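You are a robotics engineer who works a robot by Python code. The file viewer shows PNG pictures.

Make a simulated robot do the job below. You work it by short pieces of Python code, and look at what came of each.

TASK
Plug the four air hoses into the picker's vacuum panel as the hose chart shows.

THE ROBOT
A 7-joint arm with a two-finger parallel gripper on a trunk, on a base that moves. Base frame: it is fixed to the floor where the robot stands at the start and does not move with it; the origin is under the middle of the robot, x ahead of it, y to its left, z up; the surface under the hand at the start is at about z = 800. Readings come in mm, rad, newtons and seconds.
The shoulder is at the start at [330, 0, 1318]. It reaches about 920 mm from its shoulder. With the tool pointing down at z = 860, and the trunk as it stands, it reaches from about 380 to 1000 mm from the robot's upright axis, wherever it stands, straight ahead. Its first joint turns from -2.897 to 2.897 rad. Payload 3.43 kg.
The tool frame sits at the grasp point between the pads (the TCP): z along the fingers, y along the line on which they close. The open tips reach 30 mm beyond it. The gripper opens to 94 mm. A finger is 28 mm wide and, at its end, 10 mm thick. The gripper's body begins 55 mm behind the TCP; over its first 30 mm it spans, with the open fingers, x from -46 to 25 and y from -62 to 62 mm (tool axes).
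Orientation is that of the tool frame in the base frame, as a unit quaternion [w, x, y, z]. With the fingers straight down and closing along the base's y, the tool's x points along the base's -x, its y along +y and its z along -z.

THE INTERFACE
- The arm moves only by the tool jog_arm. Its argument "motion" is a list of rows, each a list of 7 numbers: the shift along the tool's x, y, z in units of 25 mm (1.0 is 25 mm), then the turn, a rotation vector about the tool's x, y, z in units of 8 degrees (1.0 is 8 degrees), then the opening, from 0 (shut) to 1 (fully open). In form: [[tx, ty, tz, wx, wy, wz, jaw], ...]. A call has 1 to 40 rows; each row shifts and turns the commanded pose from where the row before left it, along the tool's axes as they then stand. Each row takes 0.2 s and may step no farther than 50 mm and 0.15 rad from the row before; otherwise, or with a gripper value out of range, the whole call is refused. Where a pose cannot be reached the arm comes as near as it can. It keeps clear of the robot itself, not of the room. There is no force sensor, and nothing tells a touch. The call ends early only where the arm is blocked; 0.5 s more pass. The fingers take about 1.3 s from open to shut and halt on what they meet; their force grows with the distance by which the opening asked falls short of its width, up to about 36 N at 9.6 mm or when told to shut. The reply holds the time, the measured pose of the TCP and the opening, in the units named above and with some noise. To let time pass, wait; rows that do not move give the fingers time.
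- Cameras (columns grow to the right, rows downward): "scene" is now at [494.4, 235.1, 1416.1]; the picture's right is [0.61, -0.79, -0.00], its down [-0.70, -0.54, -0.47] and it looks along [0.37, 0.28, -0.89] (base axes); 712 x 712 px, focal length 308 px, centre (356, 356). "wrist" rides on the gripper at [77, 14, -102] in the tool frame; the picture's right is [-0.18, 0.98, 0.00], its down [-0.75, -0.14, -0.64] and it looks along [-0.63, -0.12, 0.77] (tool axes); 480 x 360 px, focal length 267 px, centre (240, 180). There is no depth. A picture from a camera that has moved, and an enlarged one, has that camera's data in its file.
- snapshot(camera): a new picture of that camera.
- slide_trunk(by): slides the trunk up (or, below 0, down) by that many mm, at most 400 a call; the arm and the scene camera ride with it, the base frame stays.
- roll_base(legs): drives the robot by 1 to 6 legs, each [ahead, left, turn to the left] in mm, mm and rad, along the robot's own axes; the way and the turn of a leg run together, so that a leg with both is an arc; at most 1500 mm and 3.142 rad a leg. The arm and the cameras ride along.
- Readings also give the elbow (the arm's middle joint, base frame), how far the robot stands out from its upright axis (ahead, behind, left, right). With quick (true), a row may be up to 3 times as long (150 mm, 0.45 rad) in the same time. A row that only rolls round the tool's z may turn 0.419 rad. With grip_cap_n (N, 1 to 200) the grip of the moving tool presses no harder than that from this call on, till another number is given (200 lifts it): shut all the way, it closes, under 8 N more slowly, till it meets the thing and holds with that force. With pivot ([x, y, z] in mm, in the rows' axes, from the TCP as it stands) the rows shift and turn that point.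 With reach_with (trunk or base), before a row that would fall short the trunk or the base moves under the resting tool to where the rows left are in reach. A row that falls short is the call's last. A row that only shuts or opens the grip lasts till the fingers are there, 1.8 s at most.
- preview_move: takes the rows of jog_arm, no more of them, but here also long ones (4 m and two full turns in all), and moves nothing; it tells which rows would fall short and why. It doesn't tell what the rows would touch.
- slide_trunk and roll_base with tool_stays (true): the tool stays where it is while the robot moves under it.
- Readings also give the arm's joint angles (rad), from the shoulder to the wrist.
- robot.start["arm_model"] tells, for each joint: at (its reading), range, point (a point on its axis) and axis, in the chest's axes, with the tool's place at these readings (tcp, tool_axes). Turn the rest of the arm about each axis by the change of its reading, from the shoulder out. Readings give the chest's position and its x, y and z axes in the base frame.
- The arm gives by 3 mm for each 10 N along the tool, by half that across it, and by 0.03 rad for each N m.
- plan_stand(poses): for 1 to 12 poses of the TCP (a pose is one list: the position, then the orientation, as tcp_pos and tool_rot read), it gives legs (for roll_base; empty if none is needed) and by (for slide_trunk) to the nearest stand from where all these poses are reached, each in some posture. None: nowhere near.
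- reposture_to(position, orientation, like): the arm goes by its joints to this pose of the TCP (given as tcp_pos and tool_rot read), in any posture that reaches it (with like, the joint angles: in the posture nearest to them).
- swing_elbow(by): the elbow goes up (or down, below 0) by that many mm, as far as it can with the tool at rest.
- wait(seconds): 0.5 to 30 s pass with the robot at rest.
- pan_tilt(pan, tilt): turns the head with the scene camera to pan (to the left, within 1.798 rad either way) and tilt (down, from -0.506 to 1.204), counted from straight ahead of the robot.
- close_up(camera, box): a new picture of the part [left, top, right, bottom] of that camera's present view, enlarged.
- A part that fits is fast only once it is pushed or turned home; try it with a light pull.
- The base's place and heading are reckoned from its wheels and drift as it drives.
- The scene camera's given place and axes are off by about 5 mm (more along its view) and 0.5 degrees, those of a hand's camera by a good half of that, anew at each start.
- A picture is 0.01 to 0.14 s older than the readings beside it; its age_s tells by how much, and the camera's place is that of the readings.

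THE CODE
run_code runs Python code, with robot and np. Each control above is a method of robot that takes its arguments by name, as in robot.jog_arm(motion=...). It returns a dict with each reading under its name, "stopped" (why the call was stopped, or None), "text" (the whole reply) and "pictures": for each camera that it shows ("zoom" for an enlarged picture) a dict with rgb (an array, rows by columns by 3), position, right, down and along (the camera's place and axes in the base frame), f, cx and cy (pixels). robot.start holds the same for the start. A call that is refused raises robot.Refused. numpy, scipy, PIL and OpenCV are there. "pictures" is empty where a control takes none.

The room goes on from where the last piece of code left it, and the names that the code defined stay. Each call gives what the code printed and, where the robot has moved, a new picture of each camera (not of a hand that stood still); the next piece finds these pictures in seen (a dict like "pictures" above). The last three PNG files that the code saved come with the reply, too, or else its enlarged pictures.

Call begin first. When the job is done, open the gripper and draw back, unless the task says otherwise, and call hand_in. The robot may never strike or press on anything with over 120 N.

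Request:
begin()

```text
The code runs in /workdir/runs/start0.
clock: 0.0
tcp_pos: [717.5, -128.3, 1257.0]
tool_rot: [0.0, 0.0, 1.0, 0.0]
opening: 94.1
joint angles: [-0.611, 1.681, 1.264, 1.838, -1.765, -1.834, -1.269]
elbow: [649.2, 179.6, 1368.6]
trunk travel left (down, up): [-513.0, 97.0]
robot x, y, heading: [1.3, 2.7, -0.001]
stands out: [827.0, 450.0, 292.0, 290.0]
chest position: [329.5, 0.5, 1316.6]
chest axes: [[1.0, 0.0, -0.0002], [0.0, 1.0, 0.0], [0.0002, 0.0, 1.0]]
head pan, tilt: [0.654, 1.087]
at 0 s; pictures: scene, wrist
```

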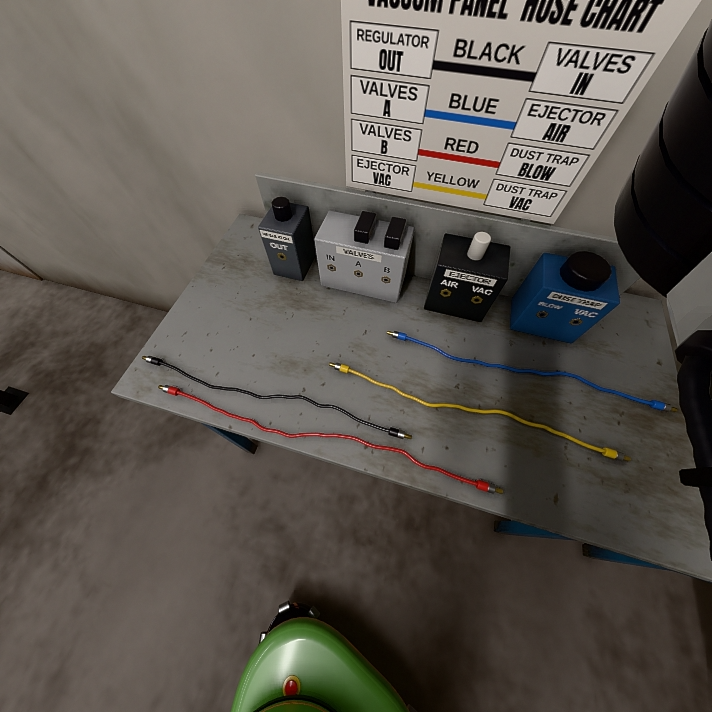

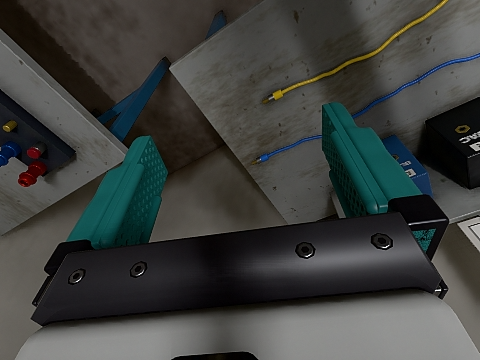

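```python
import json
from PIL import Image
print({k:(v if k not in('pictures',) else None) for k,v in robot.start.items()})
for k,v in robot.start['pictures'].items():
    print(k,{a:b for a,b in v.items() if a!='rgb'})
r=robot.close_up(camera='scene',box=[330,0,712,240]); Image.fromarray(r['pictures']['zoom']['rgb']).save('a.png')
r=robot.close_up(camera='scene',box=[240,170,440,330]); Image.fromarray(r['pictures']['zoom']['rgb']).save('b.png')
r=robot.close_up(camera='scene',box=[420,200,640,360]); Image.fromarray(r['pictures']['zoom']['rgb']).save('c.png')
print(r['text'])
```

```text
{'stopped': None, 'text': 'clock: 0.0\ntcp_pos: [717.5, -128.3, 1257.0]\ntool_rot: [0.0, 0.0, 1.0, 0.0]\nopening: 94.1\njoint angles: [-0.611, 1.681, 1.264, 1.838, -1.765, -1.834, -1.269]\nelbow: [649.2, 179.6, 1368.6]\ntrunk travel left (down, up): [-513.0, 97.0]\nrobot x, y, heading: [1.3, 2.7, -0.001]\nstands out: [827.0, 450.0, 292.0, 290.0]\nchest position: [329.5, 0.5, 1316.6]\nchest axes: [[1.0, 0.0, -0.0002], [0.0, 1.0, 0.0], [0.0002, 0.0, 1.0]]\nhead pan, tilt: [0.654, 1.087]', 'clock': 0.0, 'tcp_pos': [717.5, -128.3, 1257.0], 'tool_rot': [0.0, 0.0, 1.0, 0.0], 'opening': 94.1, 'joint angles': [-0.611, 1.681, 1.264, 1.838, -1.765, -1.834, -1.269], 'elbow': [649.2, 179.6, 1368.6], 'trunk travel left (down, up)': [-513.0, 97.0], 'robot x, y, heading': [1.3, 2.7, -0.001], 'stands out': [827.0, 450.0, 292.0, 290.0], 'chest position': [329.5, 0.5, 1316.6], 'chest axes': [[1.0, 0.0, -0.0002], [0.0, 1.0, 0.0], [0.0002, 0.0, 1.0]], 'head pan, tilt': [0.654, 1.087], 'pictures': None, 'arm_model': {'at': [-0.61034, 1.6811, 1.26362, 1.83713, -1.764, -1.83469, -1.26955], 'range': [[-2.86234, 2.86234], [-1.15192, 2.16421], [-2.56563, 2.56563], [0.03491, 2.56563], [-2.86234, 2.86234], [-2.00713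, 2.00713], [-3.00197, 3.00197]], 'point': [[-0.3, -0.1, 100.3], [-0.3, -0.1, 0.3], [90.4, 63.3, 12.6], [321.4, 181.2, 52.5], [386.1, 96.9, 86.9], [388.4, -128.5, 145.3], [388.5, -128.5, 75.3]], 'axis': [[0.0002, 0.0, -1.0], [0.5731, -0.8195, 0.0001], [0.8145, 0.5696, 0.1103], [0.2595, -0.1876, -0.9473], [0.2863, -0.9219, 0.261], [-0.955, -0.2966, -0.0001], [0.0002, -0.0001, -1.0]], 'slides': [False, False, False, False, False, False, False], 'tcp': [388.5, -128.5, -59.7], 'tool_axes': [[-1.0, 0.0, -0.0002], [0.0, 1.0, -0.0001], [0.0002, -0.0001, -1.0]]}}
scene {'position': array([ 494.4,  235.1, 1416.1]), 'right': array([ 6.093e-01, -7.930e-01, -1.000e-04]), 'down': array([-0.702 , -0.5394, -0.465 ]), 'along': array([ 0.3687,  0.2834, -0.8853]), 'f': 307.5, 'cx': 356.0, 'cy': 356.0, 'age_s': 0.096}
wrist {'position': array([ 640.8, -112.7, 1360.6]), 'right': array([ 0.1849,  0.9828, -0.0011]), 'down': array([ 0.7544, -0.1412,  0.6411]), 'along': array([ 0.6299, -0.1194, -0.7674]), 'f': 267.2, 'cx': 240.0, 'cy': 180.0, 'age_s': 0.083}
3.24 times; it has an f, cx and cy of its own
at 0 s; pictures: a.png, b.png, c.png
```

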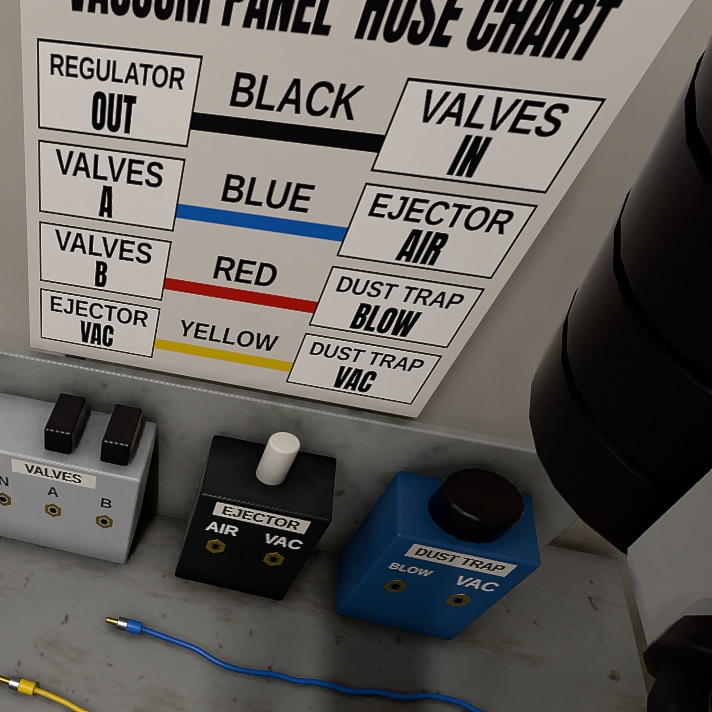

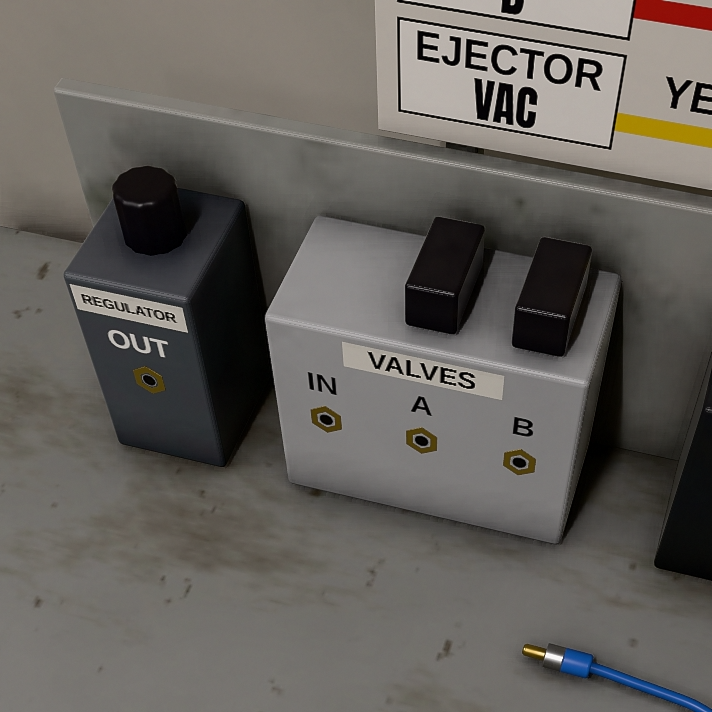

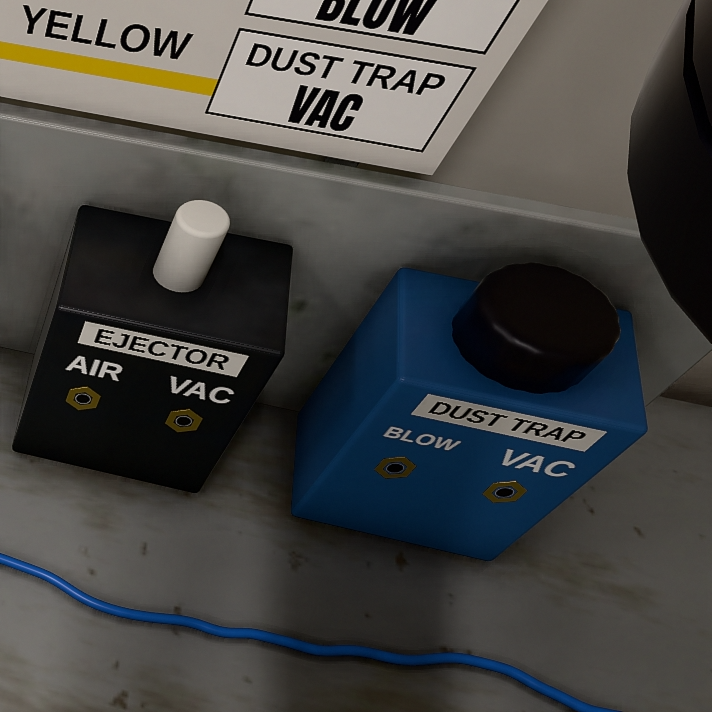

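```python
from scipy.spatial.transform import Rotation as Rot
np.set_printoptions(precision=2,suppress=True,linewidth=160)
def ray(p,u,v):
    d=np.array(p['along'])+np.array(p['right'])*(u-p['cx'])/p['f']+np.array(p['down'])*(v-p['cy'])/p['f']
    return np.array(p['position'],float),d/np.linalg.norm(d)
def onz(p,u,v,z):
    o,d=ray(p,u,v); return o+d*(z-o[2])/d[2]
def proj(p,X):
    d=np.array(X,float)-p['position']; z=d@p['along']
    return np.array([p['cx']+p['f']*(d@p['right'])/z,p['cy']+p['f']*(d@p['down'])/z])
def save(p,n): Image.fromarray(p['rgb']).save(n)
def zoom(cam,box,n=None):
    r=robot.close_up(camera=cam,box=[int(b) for b in box]); p=r['pictures']['zoom']
    if n: save(p,n)
    return p
S0=robot.start['pictures']['scene']
for n,(u,v) in dict(tblFL=(111,393),tblBL=(243,214),tblF2=(690,573),blkL=(152,360),blkR=(397,433),redL=(170,390),redR=(487,487),yelL=(342,369),yelR=(611,454),bluL=(398,335),bluR=(660,405),regBL=(273,275),regBR=(303,280),vBL=(321,286),vBR=(397,302),eBL=(424,310),eBR=(482,321),dBL=(511,329),dBR=(572,341)).items():
    print(n,onz(S0,u,v,800))
z1=zoom('scene',[130,330,250,450],'a.png');z2=zoom('scene',[370,400,520,520],'b.png');z3=zoom('scene',[580,370,700,490],'c.png')
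```

```text
tblFL [362.67 791.73 800.  ]
tblBL [925.3  992.12 800.  ]
tblF2 [ 766.07 -251.56  800.  ]
blkL [463.54 789.81 800.  ]
blkR [663.01 261.3  800.  ]
redL [443.44 697.79 800.  ]
redR [681.6   73.48 800.  ]
yelL [706.32 437.1  800.  ]
yelR [882.   -90.43 800.  ]
bluL [855.2  388.07 800.  ]
bluR [1046.1  -141.51  800.  ]
regBL [808.72 751.65 800.  ]
regBR [844.04 677.68 800.  ]
vBL [857.34 627.52 800.  ]
vBR [933.84 443.92 800.  ]
eBL [953.93 377.64 800.  ]
eBR [1011.21  249.8   800.  ]
dBL [1032.4   184.79  800.  ]
dBR [1087.83   58.47  800.  ]
at 0 s; pictures: a.png, b.png, c.png
```

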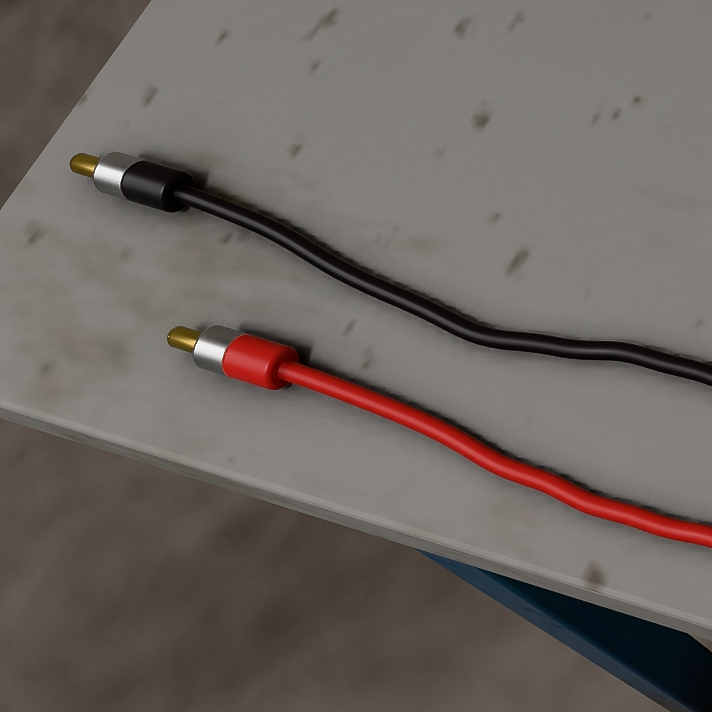

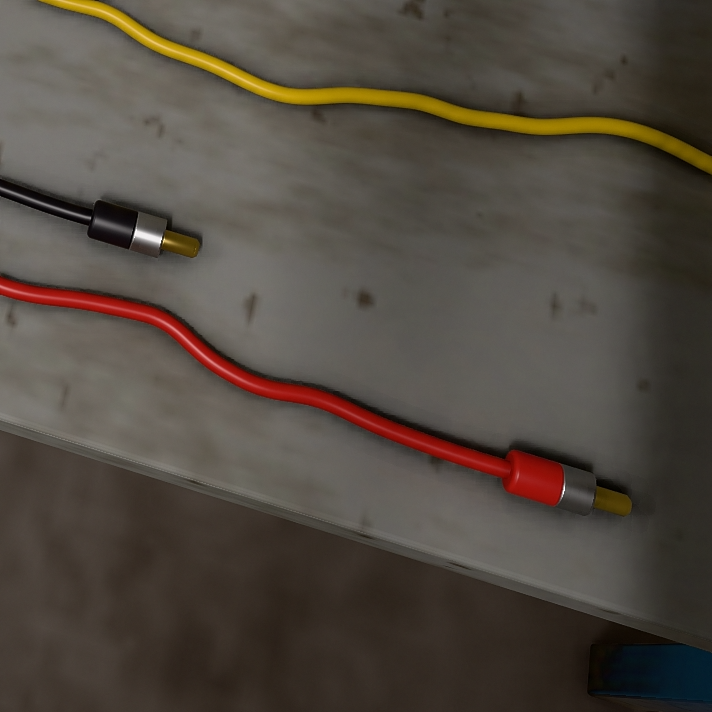

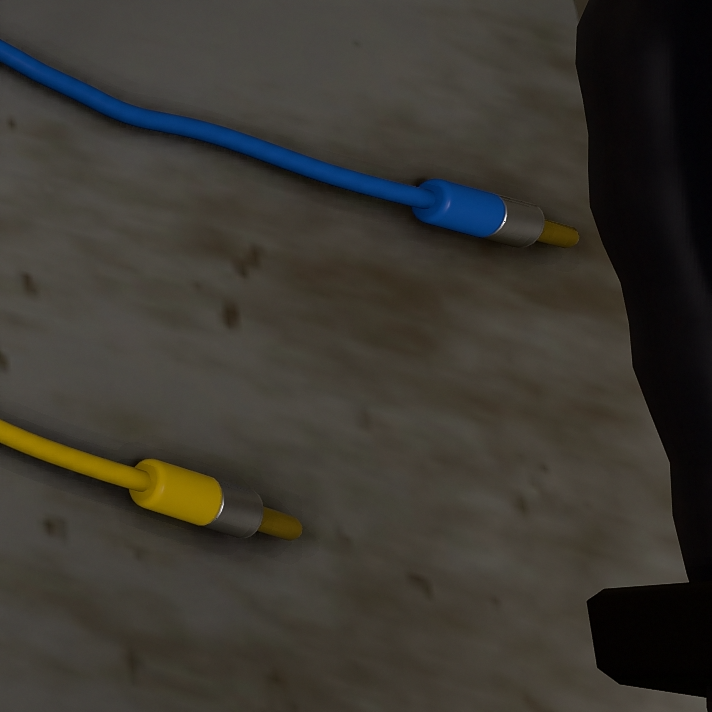

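```python
r=robot.pan_tilt(pan=-0.3,tilt=1.1); print(r['text']); save(r['pictures']['scene'],'a.png')
r=robot.pan_tilt(pan=0.4,tilt=0.3); save(r['pictures']['scene'],'b.png'); S1=r['pictures']['scene']
r=robot.pan_tilt(pan=-1.0,tilt=0.6); save(r['pictures']['scene'],'c.png')
```

```text
clock: 1.6
tcp_pos: [717.5, -128.3, 1257.0]
tool_rot: [0.0, 0.0, 1.0, 0.0]
opening: 94.1
joint angles: [-0.611, 1.681, 1.264, 1.838, -1.765, -1.834, -1.269]
elbow: [649.2, 179.6, 1368.6]
trunk travel left (down, up): [-513.0, 97.0]
robot x, y, heading: [1.3, 2.7, -0.001]
stands out: [827.0, 450.0, 290.0, 290.0]
chest position: [329.5, 0.5, 1316.6]
chest axes: [[1.0, 0.0, -0.0002], [0.0, 1.0, 0.0], [0.0002, 0.0, 1.0]]
head pan, tilt: [-0.297, 1.1]
Traceback (most recent call last):
  File "code3", line 2, in <module>
    r=robot.pan_tilt(pan=-0.3,tilt=1.1); print(r['text']); save(r['pictures']['scene'],'a.png')
                                                                ~~~~~~~~~~~~~^^^^^^^^^
KeyError: 'scene'
at 2 s; pictures: scene, wrist
```

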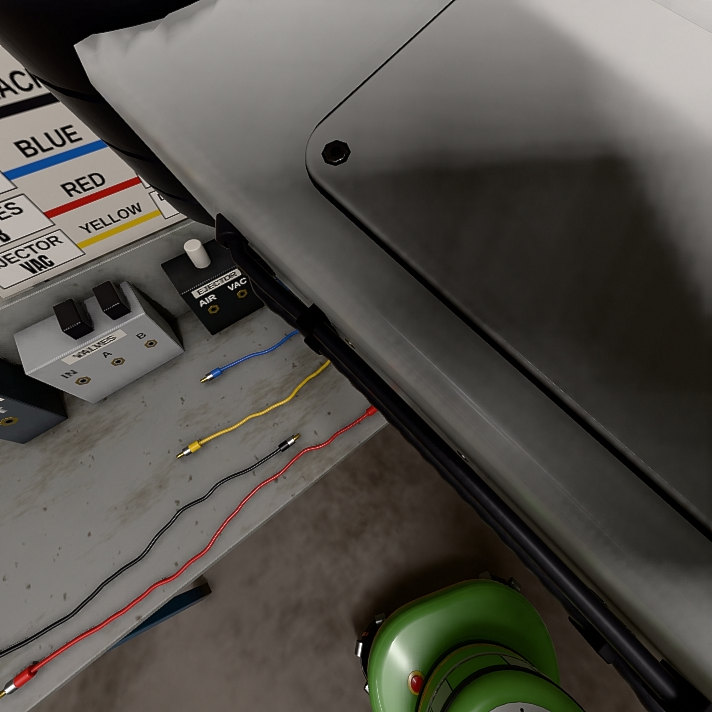

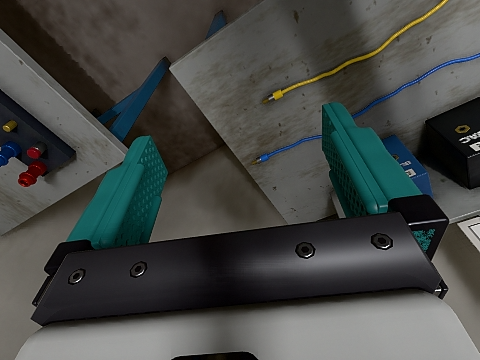

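```python
def snap(cam,n=None):
    p=robot.snapshot(camera=cam)['pictures'][cam]
    if n: save(p,n)
    return p
S0b=seen['scene']
robot.pan_tilt(pan=0.6,tilt=0.35); S1=snap('scene','a.png')
robot.pan_tilt(pan=1.6,tilt=0.8); S2=snap('scene','b.png')
robot.pan_tilt(pan=0.654,tilt=1.087)
for p in (S0,S0b,S1,S2): print(p['position'])
print(onz(S0b,470,580,300),onz(S0b,470,580,200),onz(S0b,208,590,0))
```

```text
[ 494.4  235.1 1416.1]
[ 504.2  176.1 1415.3]
[ 521.8  249.6 1478.4]
[ 439.9  278.2 1437.7]
[234.63 -95.4  300.  ] [ 210.46 -119.75  200.  ] [420.46 777.88   0.  ]
at 7 s; pictures: scene, wrist, a.png, b.png
```

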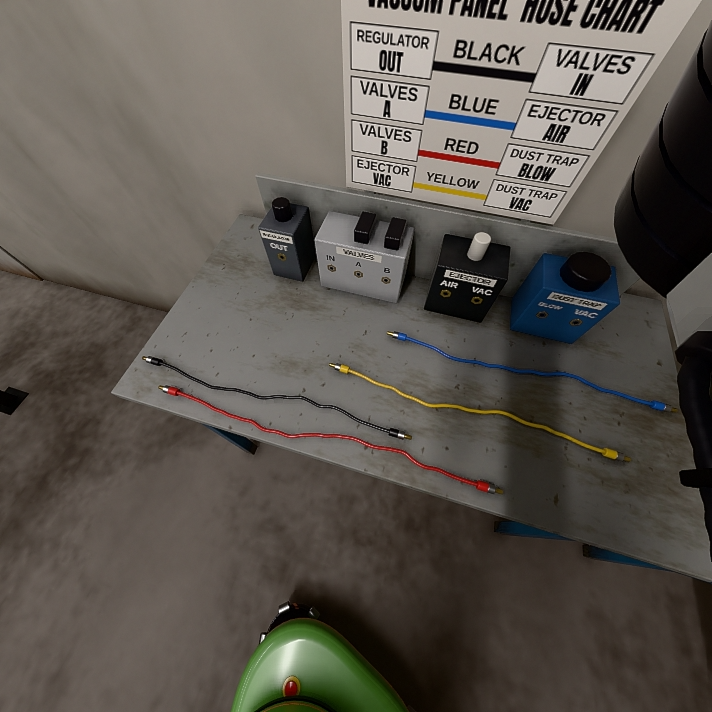

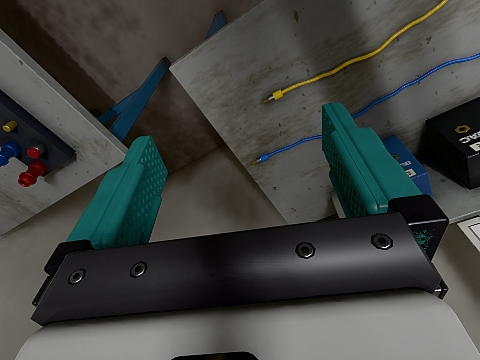

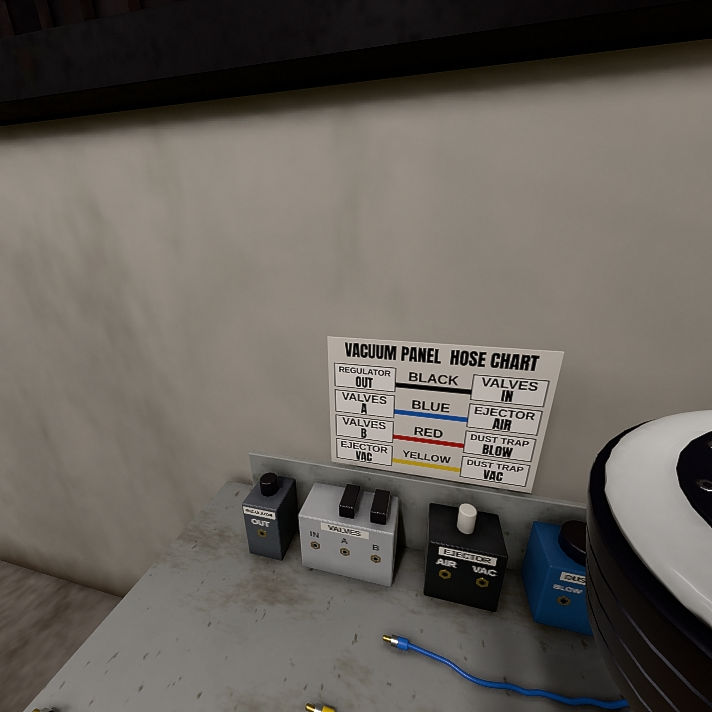

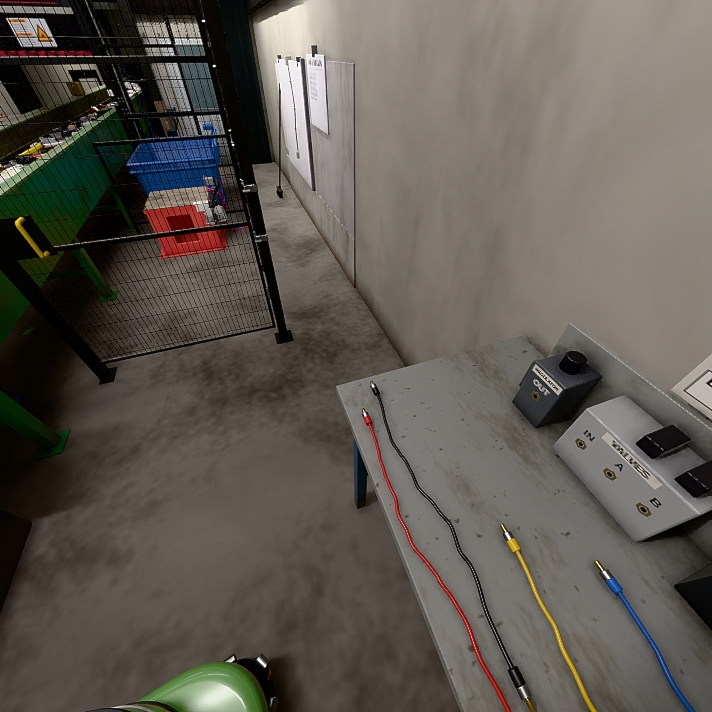

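```python
from scipy.optimize import least_squares
AM=robot.start['arm_model']
AT=np.array(AM['at']);PT=np.array(AM['point']);AX=np.array(AM['axis']);AX/=np.linalg.norm(AX,axis=1)[:,None];RG=np.array(AM['range'])
def fk(q,pts=False):
    R=np.eye(3);p=np.zeros(3);J=[]
    for i in range(7):
        J.append(R@PT[i]+p)
        Ri=Rot.from_rotvec(AX[i]*(q[i]-AT[i])).as_matrix()
        p=p+R@(PT[i]-Ri@PT[i]);R=R@Ri
    P=R@np.array(AM['tcp'])+p; RR=R@np.array(AM['tool_axes']).T
    return (P,RR,J) if pts else (P,RR)
print(fk(np.zeros(7),True))
def toolR(yaw,tilt):
    # yaw: heading of the pin (tool -x side); tilt: fingers lean forward
    R0=np.array([[-1,0,0],[0,1,0],[0,0,-1.]])
    return Rot.from_euler('z',yaw).as_matrix()@Rot.from_euler('y',-tilt).as_matrix()@R0
print(toolR(0,0.4))
def ik(P,R,q0,w=0.0):
    def f(q):
        p,r=fk(q)
        return np.r_[(p-P),300*Rot.from_matrix(r@R.T).as_rotvec(),w*(q-q0)]
    s=least_squares(f,np.clip(q0,RG[:,0]+1e-3,RG[:,1]-1e-3),bounds=(RG[:,0],RG[:,1]))
    return s.x,np.linalg.norm(s.fun[:6])
rng=np.random.default_rng(0)
for k in range(14):
    q0=rng.uniform(RG[:,0],RG[:,1])
    q,e=ik(np.array([550,0,-400.]),toolR(0,0.4),q0,0.01)
    if e<1: print(q,fk(q,True)[2][3])
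print(onz(S2,30,520,0),onz(S2,68,430,0),onz(S2,285,340,0),onz(S2,360,507,0))
```

```text
(array([  -0.03,  -64.69, -904.66]), array([[-1., -0.,  0.],
       [-0.,  1.,  0.],
       [-0.,  0., -1.]]), [array([ -0.3,  -0.1, 100.3]), array([-0.3 , -0.09,  0.3 ]), array([  -0.25,   -0.11, -111.04]), array([  37.33,   -0.14, -370.74]), array([  -0.13,   -0.15, -475.96]), array([  -0.06,  -64.8 , -699.66]), array([  -0.03,  -64.71, -769.66])])
[[-0.92  0.    0.39]
 [ 0.    1.    0.  ]
 [-0.39  0.   -0.92]]
[-0.88  0.75  1.22  1.62 -0.55 -1.48 -0.44] [ 193.82  179.43 -262.71]
[-0.46  1.8   2.5   1.52 -1.38 -0.47 -1.26] [339.   144.7   55.02]
[-0.93  0.93  1.72  1.85  2.55  1.39  2.17] [ 204.46  213.48 -226.73]
[-0.78  1.43  1.94  1.54 -1.07 -0.95 -0.99] [284.44 231.69 -65.14]
[ 0.86  0.69 -1.14  1.63 -2.64  1.52 -2.76] [ 187.73 -165.7  -275.93]
[ 0.77  1.44 -1.96  1.54 -2.06  0.93 -2.14] [ 286.2  -230.71  -61.5 ]
[ 0.56  1.73 -2.35  1.52 -1.83  0.59 -1.94] [ 328.44 -173.4    31.57]
[ 0.62  1.66 -2.25  1.53 -1.89  0.68 -1.98] [ 319.04 -192.44   10.82]
[ 2.21 -0.89 -1.46  1.85  2.57  1.42  2.21] [ 200.09  206.72 -236.7 ]
[-972.07  654.12    0.  ] [-1106.82  1087.52     0.  ] [ -92.53 1816.03    0.  ] [443.86 747.42   0.  ]
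at 7 s; pictures: none, as the robot has not moved
```

```python
def show(r):
    print('stopped',r['stopped'],'| tcp',r['tcp_pos'],r['tool_rot'],'open',r['opening'],'q',r['joint angles'],'elb',r['elbow'],'chest',r['chest position'])
r=robot.roll_base(legs=[[0,0,0.375]]); print(r['text'])
HD=0.375
def B(n,t,z): return np.array([n*np.cos(HD)-t*np.sin(HD),n*np.sin(HD)+t*np.cos(HD),z])
def NT(P): return np.array([P[0]*np.cos(HD)+P[1]*np.sin(HD),-P[0]*np.sin(HD)+P[1]*np.cos(HD),P[2]])
poses={'blkL':(715,570,830,90),'blkR':(715,5,830,-90),'redL':(665,491,830,90),'redR':(665,-177,830,-90),'yelL':(815,153,830,90),'yelR':(815,-402,830,-90),'bluL':(935,54,830,90),'bluR':(935,-400,830,-90),'OUT':(1005,370,905,0),'TV':(1005,-300,905,0),'A':(1005,175,905,0)}
for sh in [(450,50,1317),(500,50,1250)]:
  print(sh)
  for k,(n,t,z,y) in poses.items():
    q,e=ik(np.array([n,t,z])-sh,toolR(np.radians(y),0.35),np.array([0.77,1.44,-1.96,1.54,1.08,-0.93,1.0]),0.3)
    print(k,q,round(e,1),fk(q,True)[2][3]+sh)
```

```text
clock: 8.1
tcp_pos: [714.0, 151.4, 1256.9]
tool_rot: [0.0, -0.191, 0.982, -0.002]
opening: 94.1
joint angles: [-0.611, 1.681, 1.264, 1.838, -1.765, -1.834, -1.269]
elbow: [535.0, 413.3, 1371.3]
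trunk travel left (down, up): [-513.0, 97.0]
robot x, y, heading: [1.6, -2.9, 0.388]
stands out: [827.0, 450.0, 329.0, 335.0]
chest position: [305.0, 124.2, 1317.5]
chest axes: [[0.9262, 0.3772, -0.0002], [-0.3772, 0.9262, 0.0], [0.0002, 0.0001, 1.0]]
head pan, tilt: [0.656, 1.086]
(450, 50, 1317)
blkL [-0.33  1.2  -2.04  1.52  0.97 -0.81  0.59] 0.0 [ 760.34  192.12 1167.76]
blkR [ 1.39  0.86 -2.41  2.26  0.4  -1.88  2.77] 0.0 [ 522.81 -203.61 1053.74]
redL [-0.12  1.14 -2.14  1.85  0.7  -0.94  0.76] 0.0 [ 772.72  120.05 1144.61]
redR [ 1.83  1.13 -2.49  2.25  0.37 -1.53  2.4 ] 0.0 [ 387.32 -268.44 1133.35]
yelL [ 0.67  1.48 -2.51  2.06  0.82 -0.5   0.2 ] 0.0 [ 750.8 -161.  1254.5]
yelR [ 1.49  1.22 -2.07  1.48  0.84 -1.16  1.91] 0.0 [ 509.46 -288.   1171.27]
bluL [ 0.87  1.29 -2.1   1.7   1.44 -0.83 -0.72] 0.0 [ 700.47 -198.46 1196.85]
bluR [ 1.08  1.21 -1.98  0.99  1.07 -1.08  1.78] 0.0 [ 640.03 -235.75 1171.49]
OUT [ 0.04  1.29 -1.91  1.41  0.95 -1.19  1.6 ] 0.0 [ 803.67   70.49 1201.7 ]
TV [ 1.18  1.38 -1.98  1.35  1.35 -0.8   0.3 ] 0.0 [ 619.9  -271.24 1233.76]
A [ 0.55  1.29 -1.99  1.75  0.82 -1.17  1.46] 0.0 [ 766.9  -106.07 1198.37]
(500, 50, 1250)
blkL [-0.32  1.29 -2.    1.76  0.93 -0.96  0.76] 0.0 [ 823.04  193.02 1131.78]
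blkR [ 1.4   0.98 -2.48  2.55  0.47 -2.01  2.94] 0.0 [ 572.42 -233.99 1019.66]
redL [-0.15  1.22 -2.09  2.07  0.72 -1.1   0.92] 0.0 [ 832.67  134.32 1105.08]
redR [ 1.97  1.27 -2.52  2.5   0.37 -1.6   2.4 ] 0.0 [ 384.36 -276.51 1111.67]
yelL [ 0.79  1.56 -2.45  2.34  0.75 -0.65  0.28] 0.0 [ 778.06 -196.09 1217.39]
yelR [ 1.67  1.35 -2.08  1.77  0.87 -1.24  1.95] 0.0 [ 498.61 -309.98 1152.56]
bluL [ 0.97  1.48 -2.16  2.02  1.4  -0.78 -0.52] 0.0 [ 734.61 -234.89 1197.47]
bluR [ 1.33  1.34 -1.99  1.42  1.02 -1.21  1.9 ] 0.0 [ 618.58 -288.89 1149.49]
OUT [ 0.12  1.38 -1.87  1.71  0.98 -1.35  1.74] 0.0 [ 863.93   42.19 1170.52]
TV [ 1.35  1.54 -1.99  1.66  1.34 -0.83  0.42] 0.0 [ 614.15 -303.97 1222.86]
A [ 0.63  1.39 -1.96  2.04  0.86 -1.31  1.58] 0.0 [ 812.29 -136.86 1169.75]
at 8 s; pictures: scene, wrist
```

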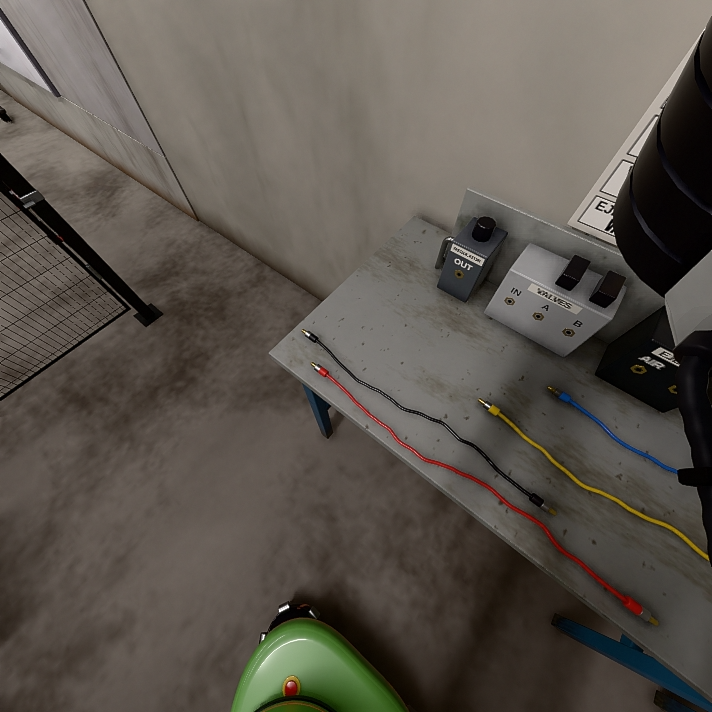

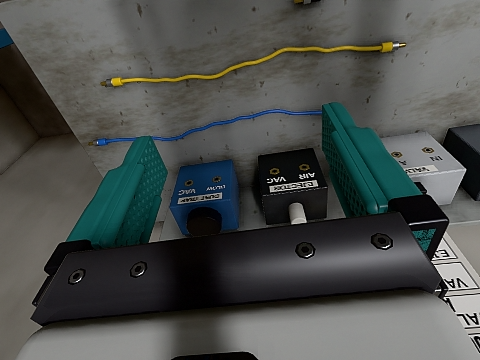

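```python
def Q(R):
    x,y,z,w=Rot.from_matrix(R).as_quat(); return [float(w),float(x),float(y),float(z)]
def Rq(q): return Rot.from_quat([q[1],q[2],q[3],q[0]]).as_matrix()
r=robot.roll_base(legs=[[90,30,0]]); show(r); print(r['robot x, y, heading'])
ch=np.array(r['chest position']);CA=np.array(r['chest axes']).T
P=B(800,0,1100);R=toolR(HD,0.35)
q,e=ik(CA.T@(P-ch),CA.T@R,np.array([0.9,1.3,-2.1,1.9,0.9,-1.1,1.2]),0.3);print(q,e)
try:
    r=robot.reposture_to(position=P.tolist(),orientation=Q(R),like=q.tolist()); show(r)
except robot.Refused as ex: print(ex)
r=robot.pan_tilt(pan=-0.15,tilt=0.95)
```

```text
stopped None | tcp [786.4, 213.0, 1257.6] [0.0, -0.191, 0.982, -0.001] open 94.1 q [-0.611, 1.681, 1.264, 1.838, -1.765, -1.834, -1.271] elb [604.9, 475.1, 1367.3] chest [376.5, 185.0, 1317.1]
[69.2, 58.5, 0.385]
[ 1.19  0.95 -1.46  2.57  0.93 -2.01  1.1 ] 10.77143651279936
it found no way there; nothing moved
at 11 s; pictures: scene, wrist
```

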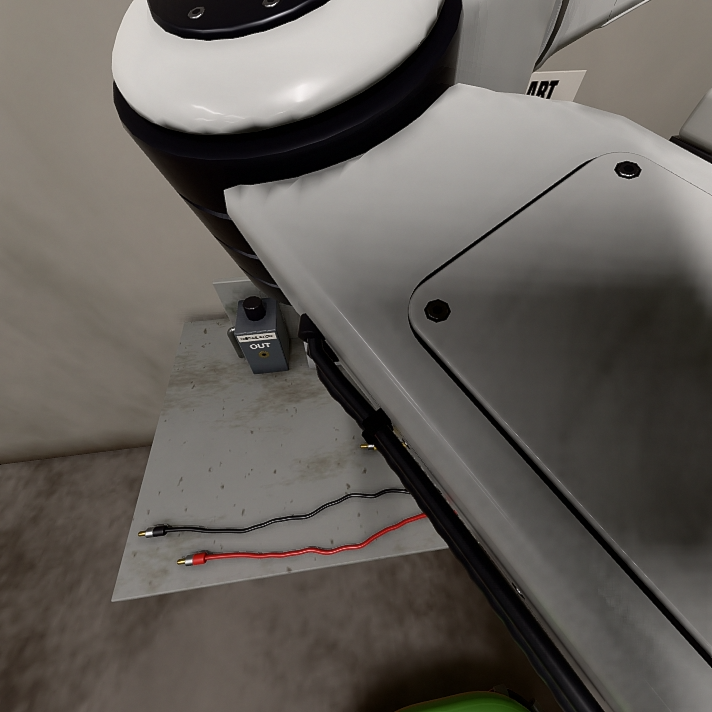

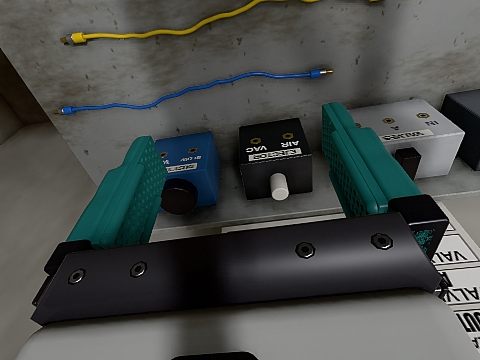

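```python
q0=np.array(r['joint angles'])
def pathinfo(qa,qb):
    Ps=np.array([fk(qa+(qb-qa)*s)[0] for s in np.linspace(0,1,21)])
    a,b=Ps[0],Ps[-1];d=b-a
    s=np.clip((Ps-a)@d/max(d@d,1e-6),0,1)
    return np.linalg.norm(Ps-(a+s[:,None]*d),axis=1).max(), min(a[2],b[2])-Ps[:,2].min(), Ps[:,0].max()
# self-motion manifold at a few poses
for Pc,tl in [([500,0,-300],0.35),([520,-50,-200],0.8)]:
    print(Pc,tl)
    q,e=ik(np.array(Pc,float),toolR(0,tl),q0,0.3);print(q,e,pathinfo(q0,q))
    for q3 in np.arange(1.2,-2.3,-0.4):
        def f(x):
            p,rr=fk(x);return np.r_[p-Pc,300*Rot.from_matrix(rr@toolR(0,tl).T).as_rotvec(),300*(x[2]-q3)]
        s=least_squares(f,np.clip(q,RG[:,0]+1e-3,RG[:,1]-1e-3),bounds=(RG[:,0],RG[:,1]));q=s.x
        print(q,round(np.linalg.norm(s.fun),1),fk(q,True)[2][3])
```

```text
[500, 0, -300] 0.35
[-0.93  1.42  1.69  1.82 -1.11 -1.29 -0.96] 0.0004248876678594765 (np.float64(21.636989768448874), np.float64(0.0), np.float64(500.0000095941592))
[-0.93  0.88  1.2   1.87 -0.73 -1.76 -0.58] 0.0 [ 204.7   214.28 -225.75]
[-0.75  0.59  0.8   1.93 -0.43 -1.95 -0.28] 0.0 [ 186.65  135.73 -292.42]
[-0.47  0.45  0.4   1.97 -0.22 -2.01 -0.05] 4.6 [ 176.83   73.95 -319.43]
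[-0.15  0.38  0.    2.   -0.07 -2.01  0.11] 10.5 [ 170.05   26.21 -330.42]
[ 0.18  0.38 -0.4   2.03  0.07 -2.01  0.26] 11.0 [ 168.68  -16.54 -331.75]
[ 0.51  0.44 -0.8   2.06  0.24 -2.01  0.44] 6.1 [ 172.71  -66.4  -323.36]
[ 0.8   0.61 -1.2   2.11  0.46 -1.95  0.68] 0.0 [ 181.14 -137.33 -295.21]
[ 0.99  1.   -1.6   2.15  0.76 -1.68  1.04] 0.0 [ 203.71 -239.79 -199.71]
[ 0.92  1.6  -2.    2.18  0.97 -1.13  1.44] 0.0 [ 252.16 -274.57   -3.25]
[520, -50, -200] 0.8
[-0.88  1.51  1.57  2.09 -0.76 -1.34 -1.29] 0.0006077694245433048 (np.float64(8.646436725486488), np.float64(0.0), np.float64(520.000068720201))
[-0.87  0.99  1.2   2.13 -0.53 -1.65 -0.8 ] 0.0 [ 230.94  219.72 -192.81]
[-0.67  0.63  0.8   2.18 -0.29 -1.79 -0.4 ] 0.0 [ 202.97  127.52 -285.14]
[-0.38  0.46  0.4   2.21 -0.14 -1.83 -0.15] 0.0 [ 187.93   58.23 -316.32]
[-0.04  0.4  -0.    2.23 -0.03 -1.83  0.02] 0.0 [ 178.78    6.93 -326.76]
[ 0.31  0.4  -0.4   2.25  0.06 -1.82  0.17] 0.0 [ 171.79  -39.26 -328.24]
[ 0.65  0.46 -0.8   2.27  0.16 -1.79  0.33] 0.0 [ 165.28  -91.48 -321.13]
[ 0.96  0.62 -1.2   2.29  0.28 -1.71  0.57] 0.0 [ 158.79 -165.78 -293.51]
[ 1.17  1.03 -1.6   2.32  0.45 -1.49  0.99] 0.0 [ 158.57 -278.4  -190.45]
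[ 1.14  1.69 -2.    2.33  0.47 -1.04  1.62] 0.0 [ 186.7  -321.36   30.28]
at 11 s; pictures: none, as the robot has not moved
```

```python
ST={'r':r,'jaw':1.0}
def upd(r):
    ST['r']=r; return r
def cur():
    r=ST['r']; return np.array(r['tcp_pos'],float),Rq(r['tool_rot'])
def rows_to(P0,R0,P1,R1,jaw,step=30,astep=0.12):
    rv=Rot.from_matrix(R0.T@R1).as_rotvec()
    n=max(1,int(np.ceil(max(np.linalg.norm(P1-P0)/step,np.linalg.norm(rv)/astep))))
    rows=[];R=R0.copy();dR=Rot.from_rotvec(rv/n).as_matrix()
    for i in range(n):
        d=R.T@((P1-P0)/n)
        rows.append([*(d/25).tolist(),*(np.degrees(rv/n)/8).tolist(),float(jaw)]);R=R@dR
    return rows
def jog(rows,**kw):
    for i in range(0,len(rows),40):
        r=upd(robot.jog_arm(motion=rows[i:i+40],**kw))
        if r['stopped']: print('STOPPED',r['stopped']); break
    return r
def goto(P,R=None,jaw=None,step=30,astep=0.12,verbose=True,**kw):
    P0,R0=cur()
    if R is None: R=R0
    if jaw is None: jaw=ST['jaw']
    ST['jaw']=jaw
    r=jog(rows_to(P0,R0,np.array(P,float),R,jaw,step,astep),**kw)
    P1,R1=cur()
    if verbose: print('at',NT(P1),'err',NT(P1-P),np.degrees(Rot.from_matrix(R1@R.T).as_rotvec()),'open',r['opening'],'q',r['joint angles'],'elb',NT(r['elbow']))
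    return r
Pc=np.array([520,-50,-200.]);P=ch+CA@Pc;R=CA@toolR(0,0.8)
r=goto(P,R);print(r['text'])
q=np.array(r['joint angles'])
for q3 in [0.8,0.0,-0.8,-1.4,-1.8]:
    def f(x):
        p,rr=fk(x);return np.r_[p-Pc,300*Rot.from_matrix(rr@toolR(0,0.8).T).as_rotvec(),300*(x[2]-q3)]
    q=least_squares(f,np.clip(q,RG[:,0]+1e-3,RG[:,1]-1e-3),bounds=(RG[:,0],RG[:,1])).x
    try:
        r=upd(robot.reposture_to(position=P.tolist(),orientation=Q(R),like=q.tolist())); show(r)
    except robot.Refused as ex: print(q3,ex); break
```

```text
at [ 938.56   -7.81 1118.6 ] err [-0.01  1.89  1.7 ] [ 0.14  0.18 -0.06] open 94.1 q [-0.894, 1.419, 1.511, 2.094, -0.728, -1.396, -1.204] elb [ 672.92  303.2  1268.2 ]
clock: 13.0
tcp_pos: [876.2, 336.5, 1118.6]
tool_rot: [0.381, -0.176, 0.905, 0.076]
opening: 94.1
joint angles: [-0.894, 1.419, 1.511, 2.094, -0.728, -1.396, -1.204]
elbow: [515.1, 528.6, 1268.2]
joints allow a turn about the tool's z of: [0.0, -2.967]
trunk travel left (down, up): [-513.0, 97.0]
robot x, y, heading: [68.8, 58.2, 0.385]
stands out: [882.0, 450.0, 336.0, 340.0]
chest position: [376.7, 184.4, 1320.6]
chest axes: [[0.9262, 0.3771, -0.0002], [-0.3771, 0.9262, -0.0001], [0.0001, 0.0001, 1.0]]
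head pan, tilt: [-0.15, 0.949]
stopped None | tcp [875.3, 333.5, 1117.1] [0.382, -0.177, 0.904, 0.076] open 94.1 q [-0.88, 1.031, 1.237, 2.128, -0.552, -1.625, -0.85] elb [509.3, 482.1, 1134.4] chest [375.2, 185.1, 1318.1]
stopped None | tcp [875.3, 333.3, 1117.0] [0.382, -0.177, 0.904, 0.076] open 94.1 q [-0.88, 1.031, 1.237, 2.128, -0.552, -1.627, -0.852] elb [509.3, 482.1, 1134.4] chest [375.2, 185.0, 1318.1]
-0.8 it found no way there; nothing moved
at 15 s; pictures: scene, wrist
```

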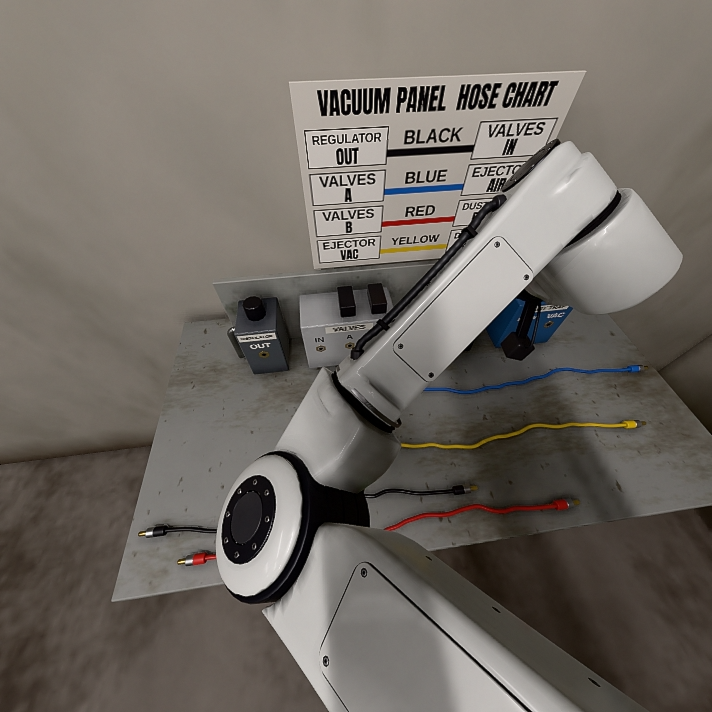

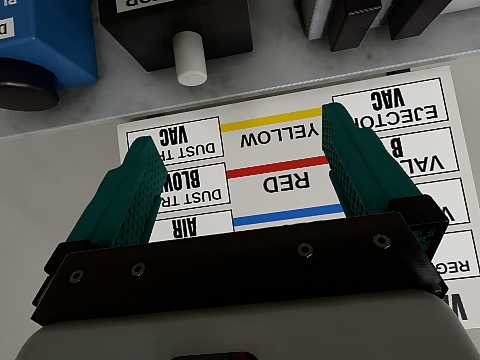

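```python
ch=np.array(r['chest position'])
Pc=np.array([580,-50,-150.]);TL=1.35;P=ch+CA@Pc;R=CA@toolR(0,TL)
r=goto(P,R)
try:
    r=upd(robot.swing_elbow(by=-300)); print(r['text'])
except robot.Refused as ex: print(ex)
q=np.array(r['joint angles'])
for q3 in [0.4,0.0,-0.4,-0.8,-1.2,-1.6]:
    def f(x):
        p,rr=fk(x);return np.r_[p-Pc,300*Rot.from_matrix(rr@toolR(0,TL).T).as_rotvec(),300*(x[2]-q3)]
    q=least_squares(f,np.clip(q,RG[:,0]+1e-3,RG[:,1]-1e-3),bounds=(RG[:,0],RG[:,1])).x
    try:
        r=upd(robot.reposture_to(position=P.tolist(),orientation=Q(R),like=q.tolist())); print(q); show(r)
    except robot.Refused as ex: print(q,ex)
```

```text
at [ 998.52   -8.09 1168.1 ] err [1.15 0.43 0.23] [-0.11  0.04 -0.24] open 94.1 q [-0.932, 0.951, 1.307, 2.166, -0.056, -1.239, -0.901] elb [ 628.1   261.41 1111.  ]
clock: 18.9
tcp_pos: [932.6, 358.1, 1168.4]
tool_rot: [0.613, -0.15, 0.767, 0.117]
opening: 94.1
joint angles: [-0.155, 0.318, 0.131, 2.168, -0.049, -1.133, -0.016]
elbow: [506.8, 258.7, 979.4]
out of reach, approached as far as the arm can: row 1
trunk travel left (down, up): [-513.0, 97.0]
robot x, y, heading: [68.8, 58.2, 0.385]
stands out: [944.0, 450.0, 320.0, 340.0]
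chest position: [375.3, 184.9, 1317.7]
chest axes: [[0.9261, 0.3772, -0.0002], [-0.3772, 0.9261, 0.0001], [0.0002, 0.0, 1.0]]
head pan, tilt: [-0.15, 0.949]
[-0.38  0.35  0.4   2.17 -0.04 -1.15 -0.12] it found no way there; nothing moved
[-0.04  0.31  0.    2.17 -0.04 -1.13  0.03] it found no way there; nothing moved
[ 0.31  0.31 -0.4   2.17 -0.05 -1.11  0.15]
stopped None | tcp [930.6, 356.5, 1167.6] [0.615, -0.151, 0.764, 0.122] open 94.1 q [1.166, 1.342, -1.93, 2.138, -0.237, -1.023, 1.637] elb [655.5, -43.0, 1221.5] chest [377.0, 185.7, 1315.2]
[ 0.65  0.35 -0.8   2.17 -0.06 -1.09  0.3 ]
stopped None | tcp [930.6, 356.5, 1167.6] [0.614, -0.151, 0.765, 0.121] open 94.1 q [1.166, 1.342, -1.93, 2.138, -0.237, -1.023, 1.637] elb [655.5, -43.0, 1221.5] chest [377.0, 185.7, 1315.2]
[ 0.96  0.49 -1.2   2.16 -0.09 -1.07  0.53]
stopped None | tcp [930.5, 356.5, 1167.6] [0.614, -0.151, 0.765, 0.121] open 94.1 q [1.166, 1.342, -1.93, 2.138, -0.237, -1.023, 1.637] elb [655.5, -43.0, 1221.5] chest [377.0, 185.7, 1315.2]
[ 1.17  0.83 -1.6   2.15 -0.14 -1.03  0.98]
stopped None | tcp [930.5, 356.5, 1167.6] [0.614, -0.151, 0.765, 0.121] open 94.1 q [1.166, 1.342, -1.93, 2.138, -0.237, -1.023, 1.637] elb [655.5, -43.0, 1221.5] chest [377.0, 185.7, 1315.2]
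at 25 s; pictures: scene, wrist
```

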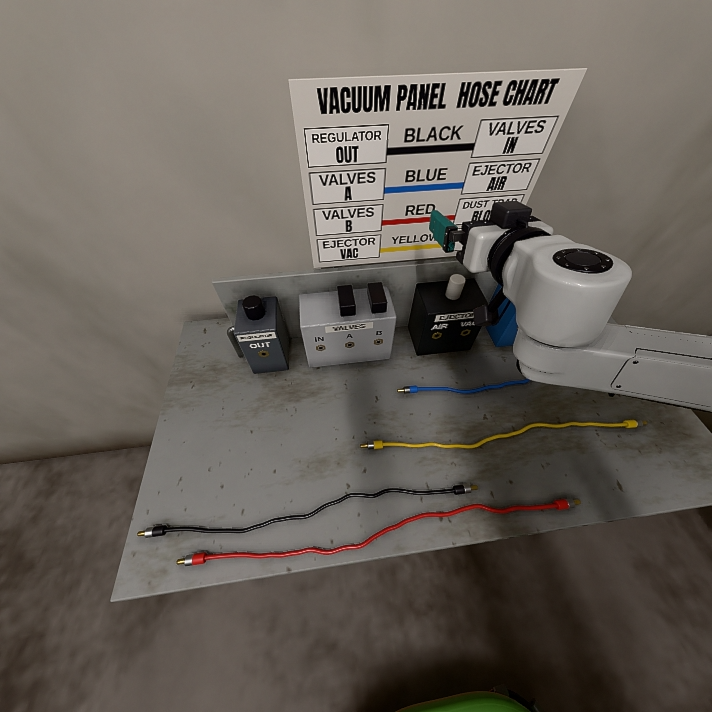

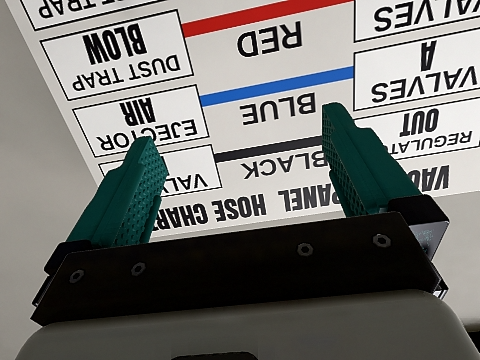

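```python
r=goto(B(860,40,1000),toolR(HD,0.35),jaw=0.17); print(r['text'])
robot.pan_tilt(pan=-0.35,tilt=0.9)
s=snap('scene');u,v=proj(s,cur()[0]);print(u,v)
zs=zoom('scene',[u-70,v-90,u+70,v+50],'a.png')
zw=zoom('wrist',[120,60,360,240],'b.png')
```

```text
at [ 860.14   43.58 1001.8 ] err [0.14 3.58 1.8 ] [ 0.16  0.28 -0.15] open 15.1 q [1.009, 1.506, -2.032, 2.342, 0.831, -1.255, 1.524] elb [ 646.95 -255.84 1276.6 ]
clock: 27.2
tcp_pos: [784.4, 355.6, 1001.8]
tool_rot: [0.169, -0.182, 0.968, 0.034]
opening: 15.1
joint angles: [1.009, 1.506, -2.032, 2.342, 0.831, -1.255, 1.524]
elbow: [695.7, -1.1, 1276.6]
joints allow a turn about the tool's z of: [2.269, -5.061]
trunk travel left (down, up): [-513.0, 97.0]
robot x, y, heading: [68.8, 58.2, 0.385]
stands out: [797.0, 450.0, 320.0, 368.0]
chest position: [376.8, 186.2, 1315.6]
chest axes: [[0.9262, 0.3771, -0.0002], [-0.3771, 0.9262, 0.0], [0.0002, 0.0001, 1.0]]
head pan, tilt: [-0.15, 0.949]
394.94135020098014 374.6869694511875
at 28 s; pictures: scene, wrist, a.png, b.png
```

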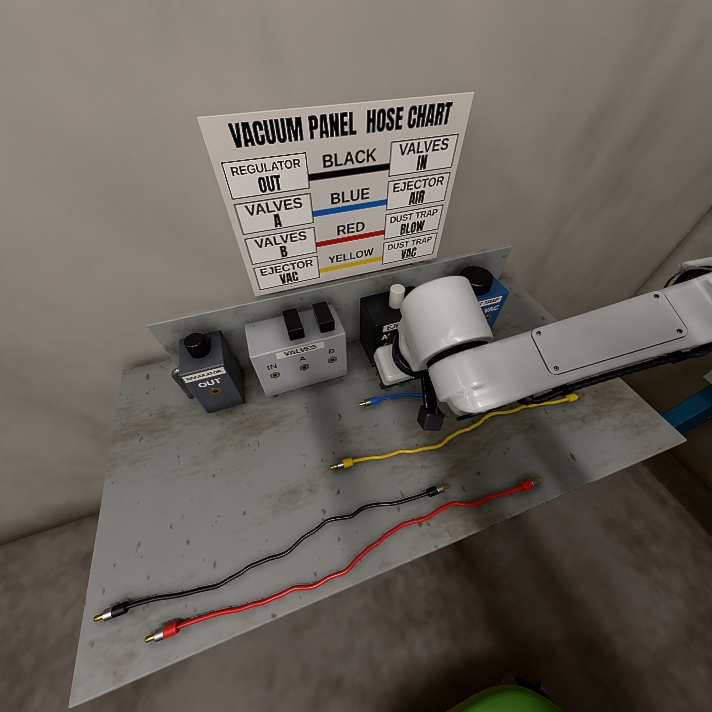

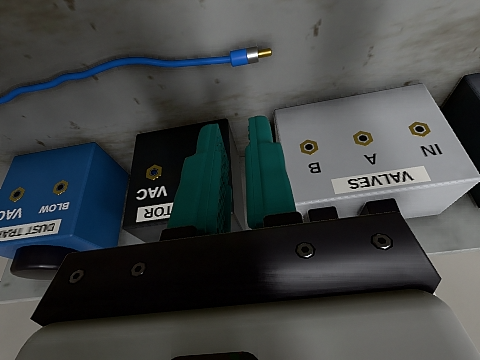

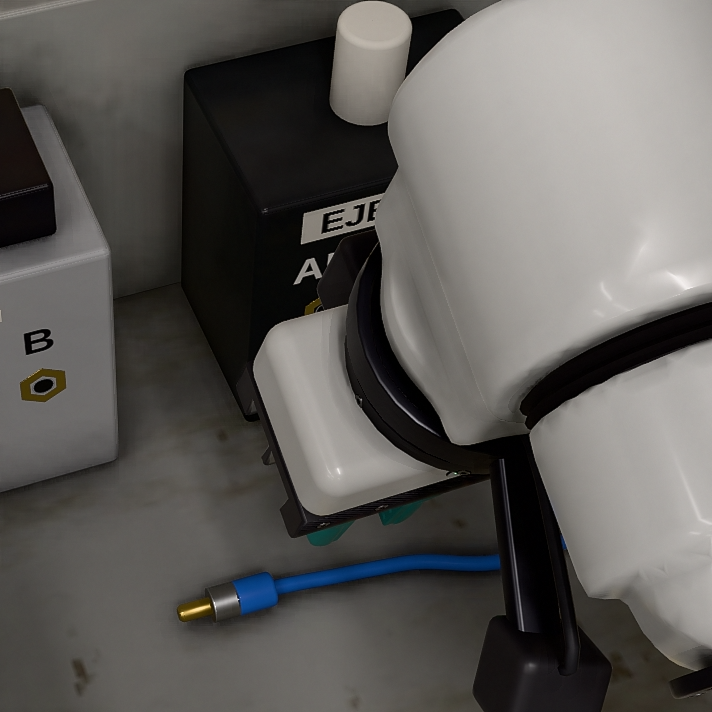

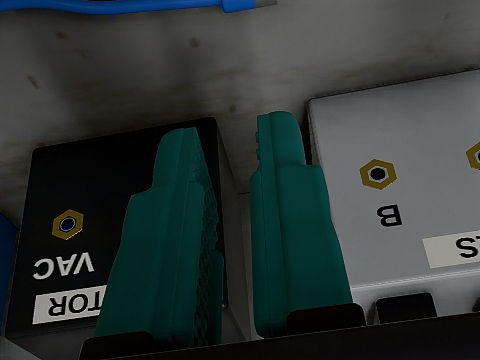

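```python
r=goto(B(880,260,1170),toolR(HD+np.pi/2,1.0),jaw=0.17); print(r['text'])
robot.pan_tilt(pan=-0.1,tilt=0.7)
s=snap('scene');P,R=cur();u,v=proj(s,P);print(u,v)
zs=zoom('scene',[u-60,v-60,u+60,v+60])
import cv2
def draw(p,pts,col=(255,0,255),img=None,r=2):
    im=p['rgb'].copy() if img is None else img
    for X in pts:
        u,v=proj(p,X); cv2.circle(im,(int(round(u*16)),int(round(v*16))),r*16,col,-1,cv2.LINE_AA,4)
    return im
def rectify(p,O,ex,ey,xr,yr,s=6):
    xs=np.arange(xr[0],xr[1],1/s);ys=np.arange(yr[0],yr[1],1/s)
    X=O[None,None]+xs[None,:,None]*ex+ys[:,None,None]*ey-np.array(p['position'])
    z=X@p['along'];U=p['cx']+p['f']*(X@p['right'])/z-0.5;V=p['cy']+p['f']*(X@p['down'])/z-0.5
    return cv2.remap(p['rgb'],U.astype(np.float32),V.astype(np.float32),cv2.INTER_CUBIC)
def grid(im,xr,yr,s,step=10):
    im=im.copy()
    for x in range(int(np.ceil(xr[0]/step))*step,int(xr[1]),step):
        c=int((x-xr[0])*s);im[:,c]=(0.6*im[:,c]+0.4*np.array([255,255,0])).astype(np.uint8);cv2.putText(im,str(x),(c+2,12),0,0.4,(255,255,0),1)
    for y in range(int(np.ceil(yr[0]/step))*step,int(yr[1]),step):
        c=int((y-yr[0])*s);im[c]=(0.6*im[c]+0.4*np.array([255,255,0])).astype(np.uint8);cv2.putText(im,str(y),(2,c-2),0,0.4,(255,255,0),1)
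    return im
def bright(im,g=0.6): return (255*(im/255.)**g).astype(np.uint8)
save(zs,'a.png')
Image.fromarray(grid(bright(rectify(zs,P+R[:,1]*12,R[:,0],R[:,2],(-50,50),(-60,45))),(-50,50),(-60,45),6)).save('b.png')
```

```text
at [ 881.45  256.36 1167.6 ] err [ 1.45 -3.64 -2.4 ] [-0.14 -0.03 -0.23] open 15.1 q [0.813, 1.604, -1.632, 2.114, 1.984, -0.56, -0.501] elb [ 701.81 -205.75 1323.8 ]
clock: 32.1
tcp_pos: [726.3, 561.4, 1167.6]
tool_rot: [-0.27, 0.725, -0.496, -0.395]
opening: 15.1
joint angles: [0.813, 1.604, -1.632, 2.114, 1.984, -0.56, -0.501]
elbow: [728.4, 65.6, 1323.8]
joints allow a turn about the tool's z of: [4.189, -2.618]
trunk travel left (down, up): [-513.0, 97.0]
robot x, y, heading: [68.8, 58.2, 0.385]
stands out: [843.0, 450.0, 320.0, 340.0]
chest position: [375.9, 184.7, 1318.1]
chest axes: [[0.9262, 0.3771, -0.0002], [-0.3771, 0.9262, 0.0], [0.0002, 0.0, 1.0]]
head pan, tilt: [-0.351, 0.901]
310.2969153445248 391.25615596005053
at 33 s; pictures: scene, wrist, a.png, b.png
```

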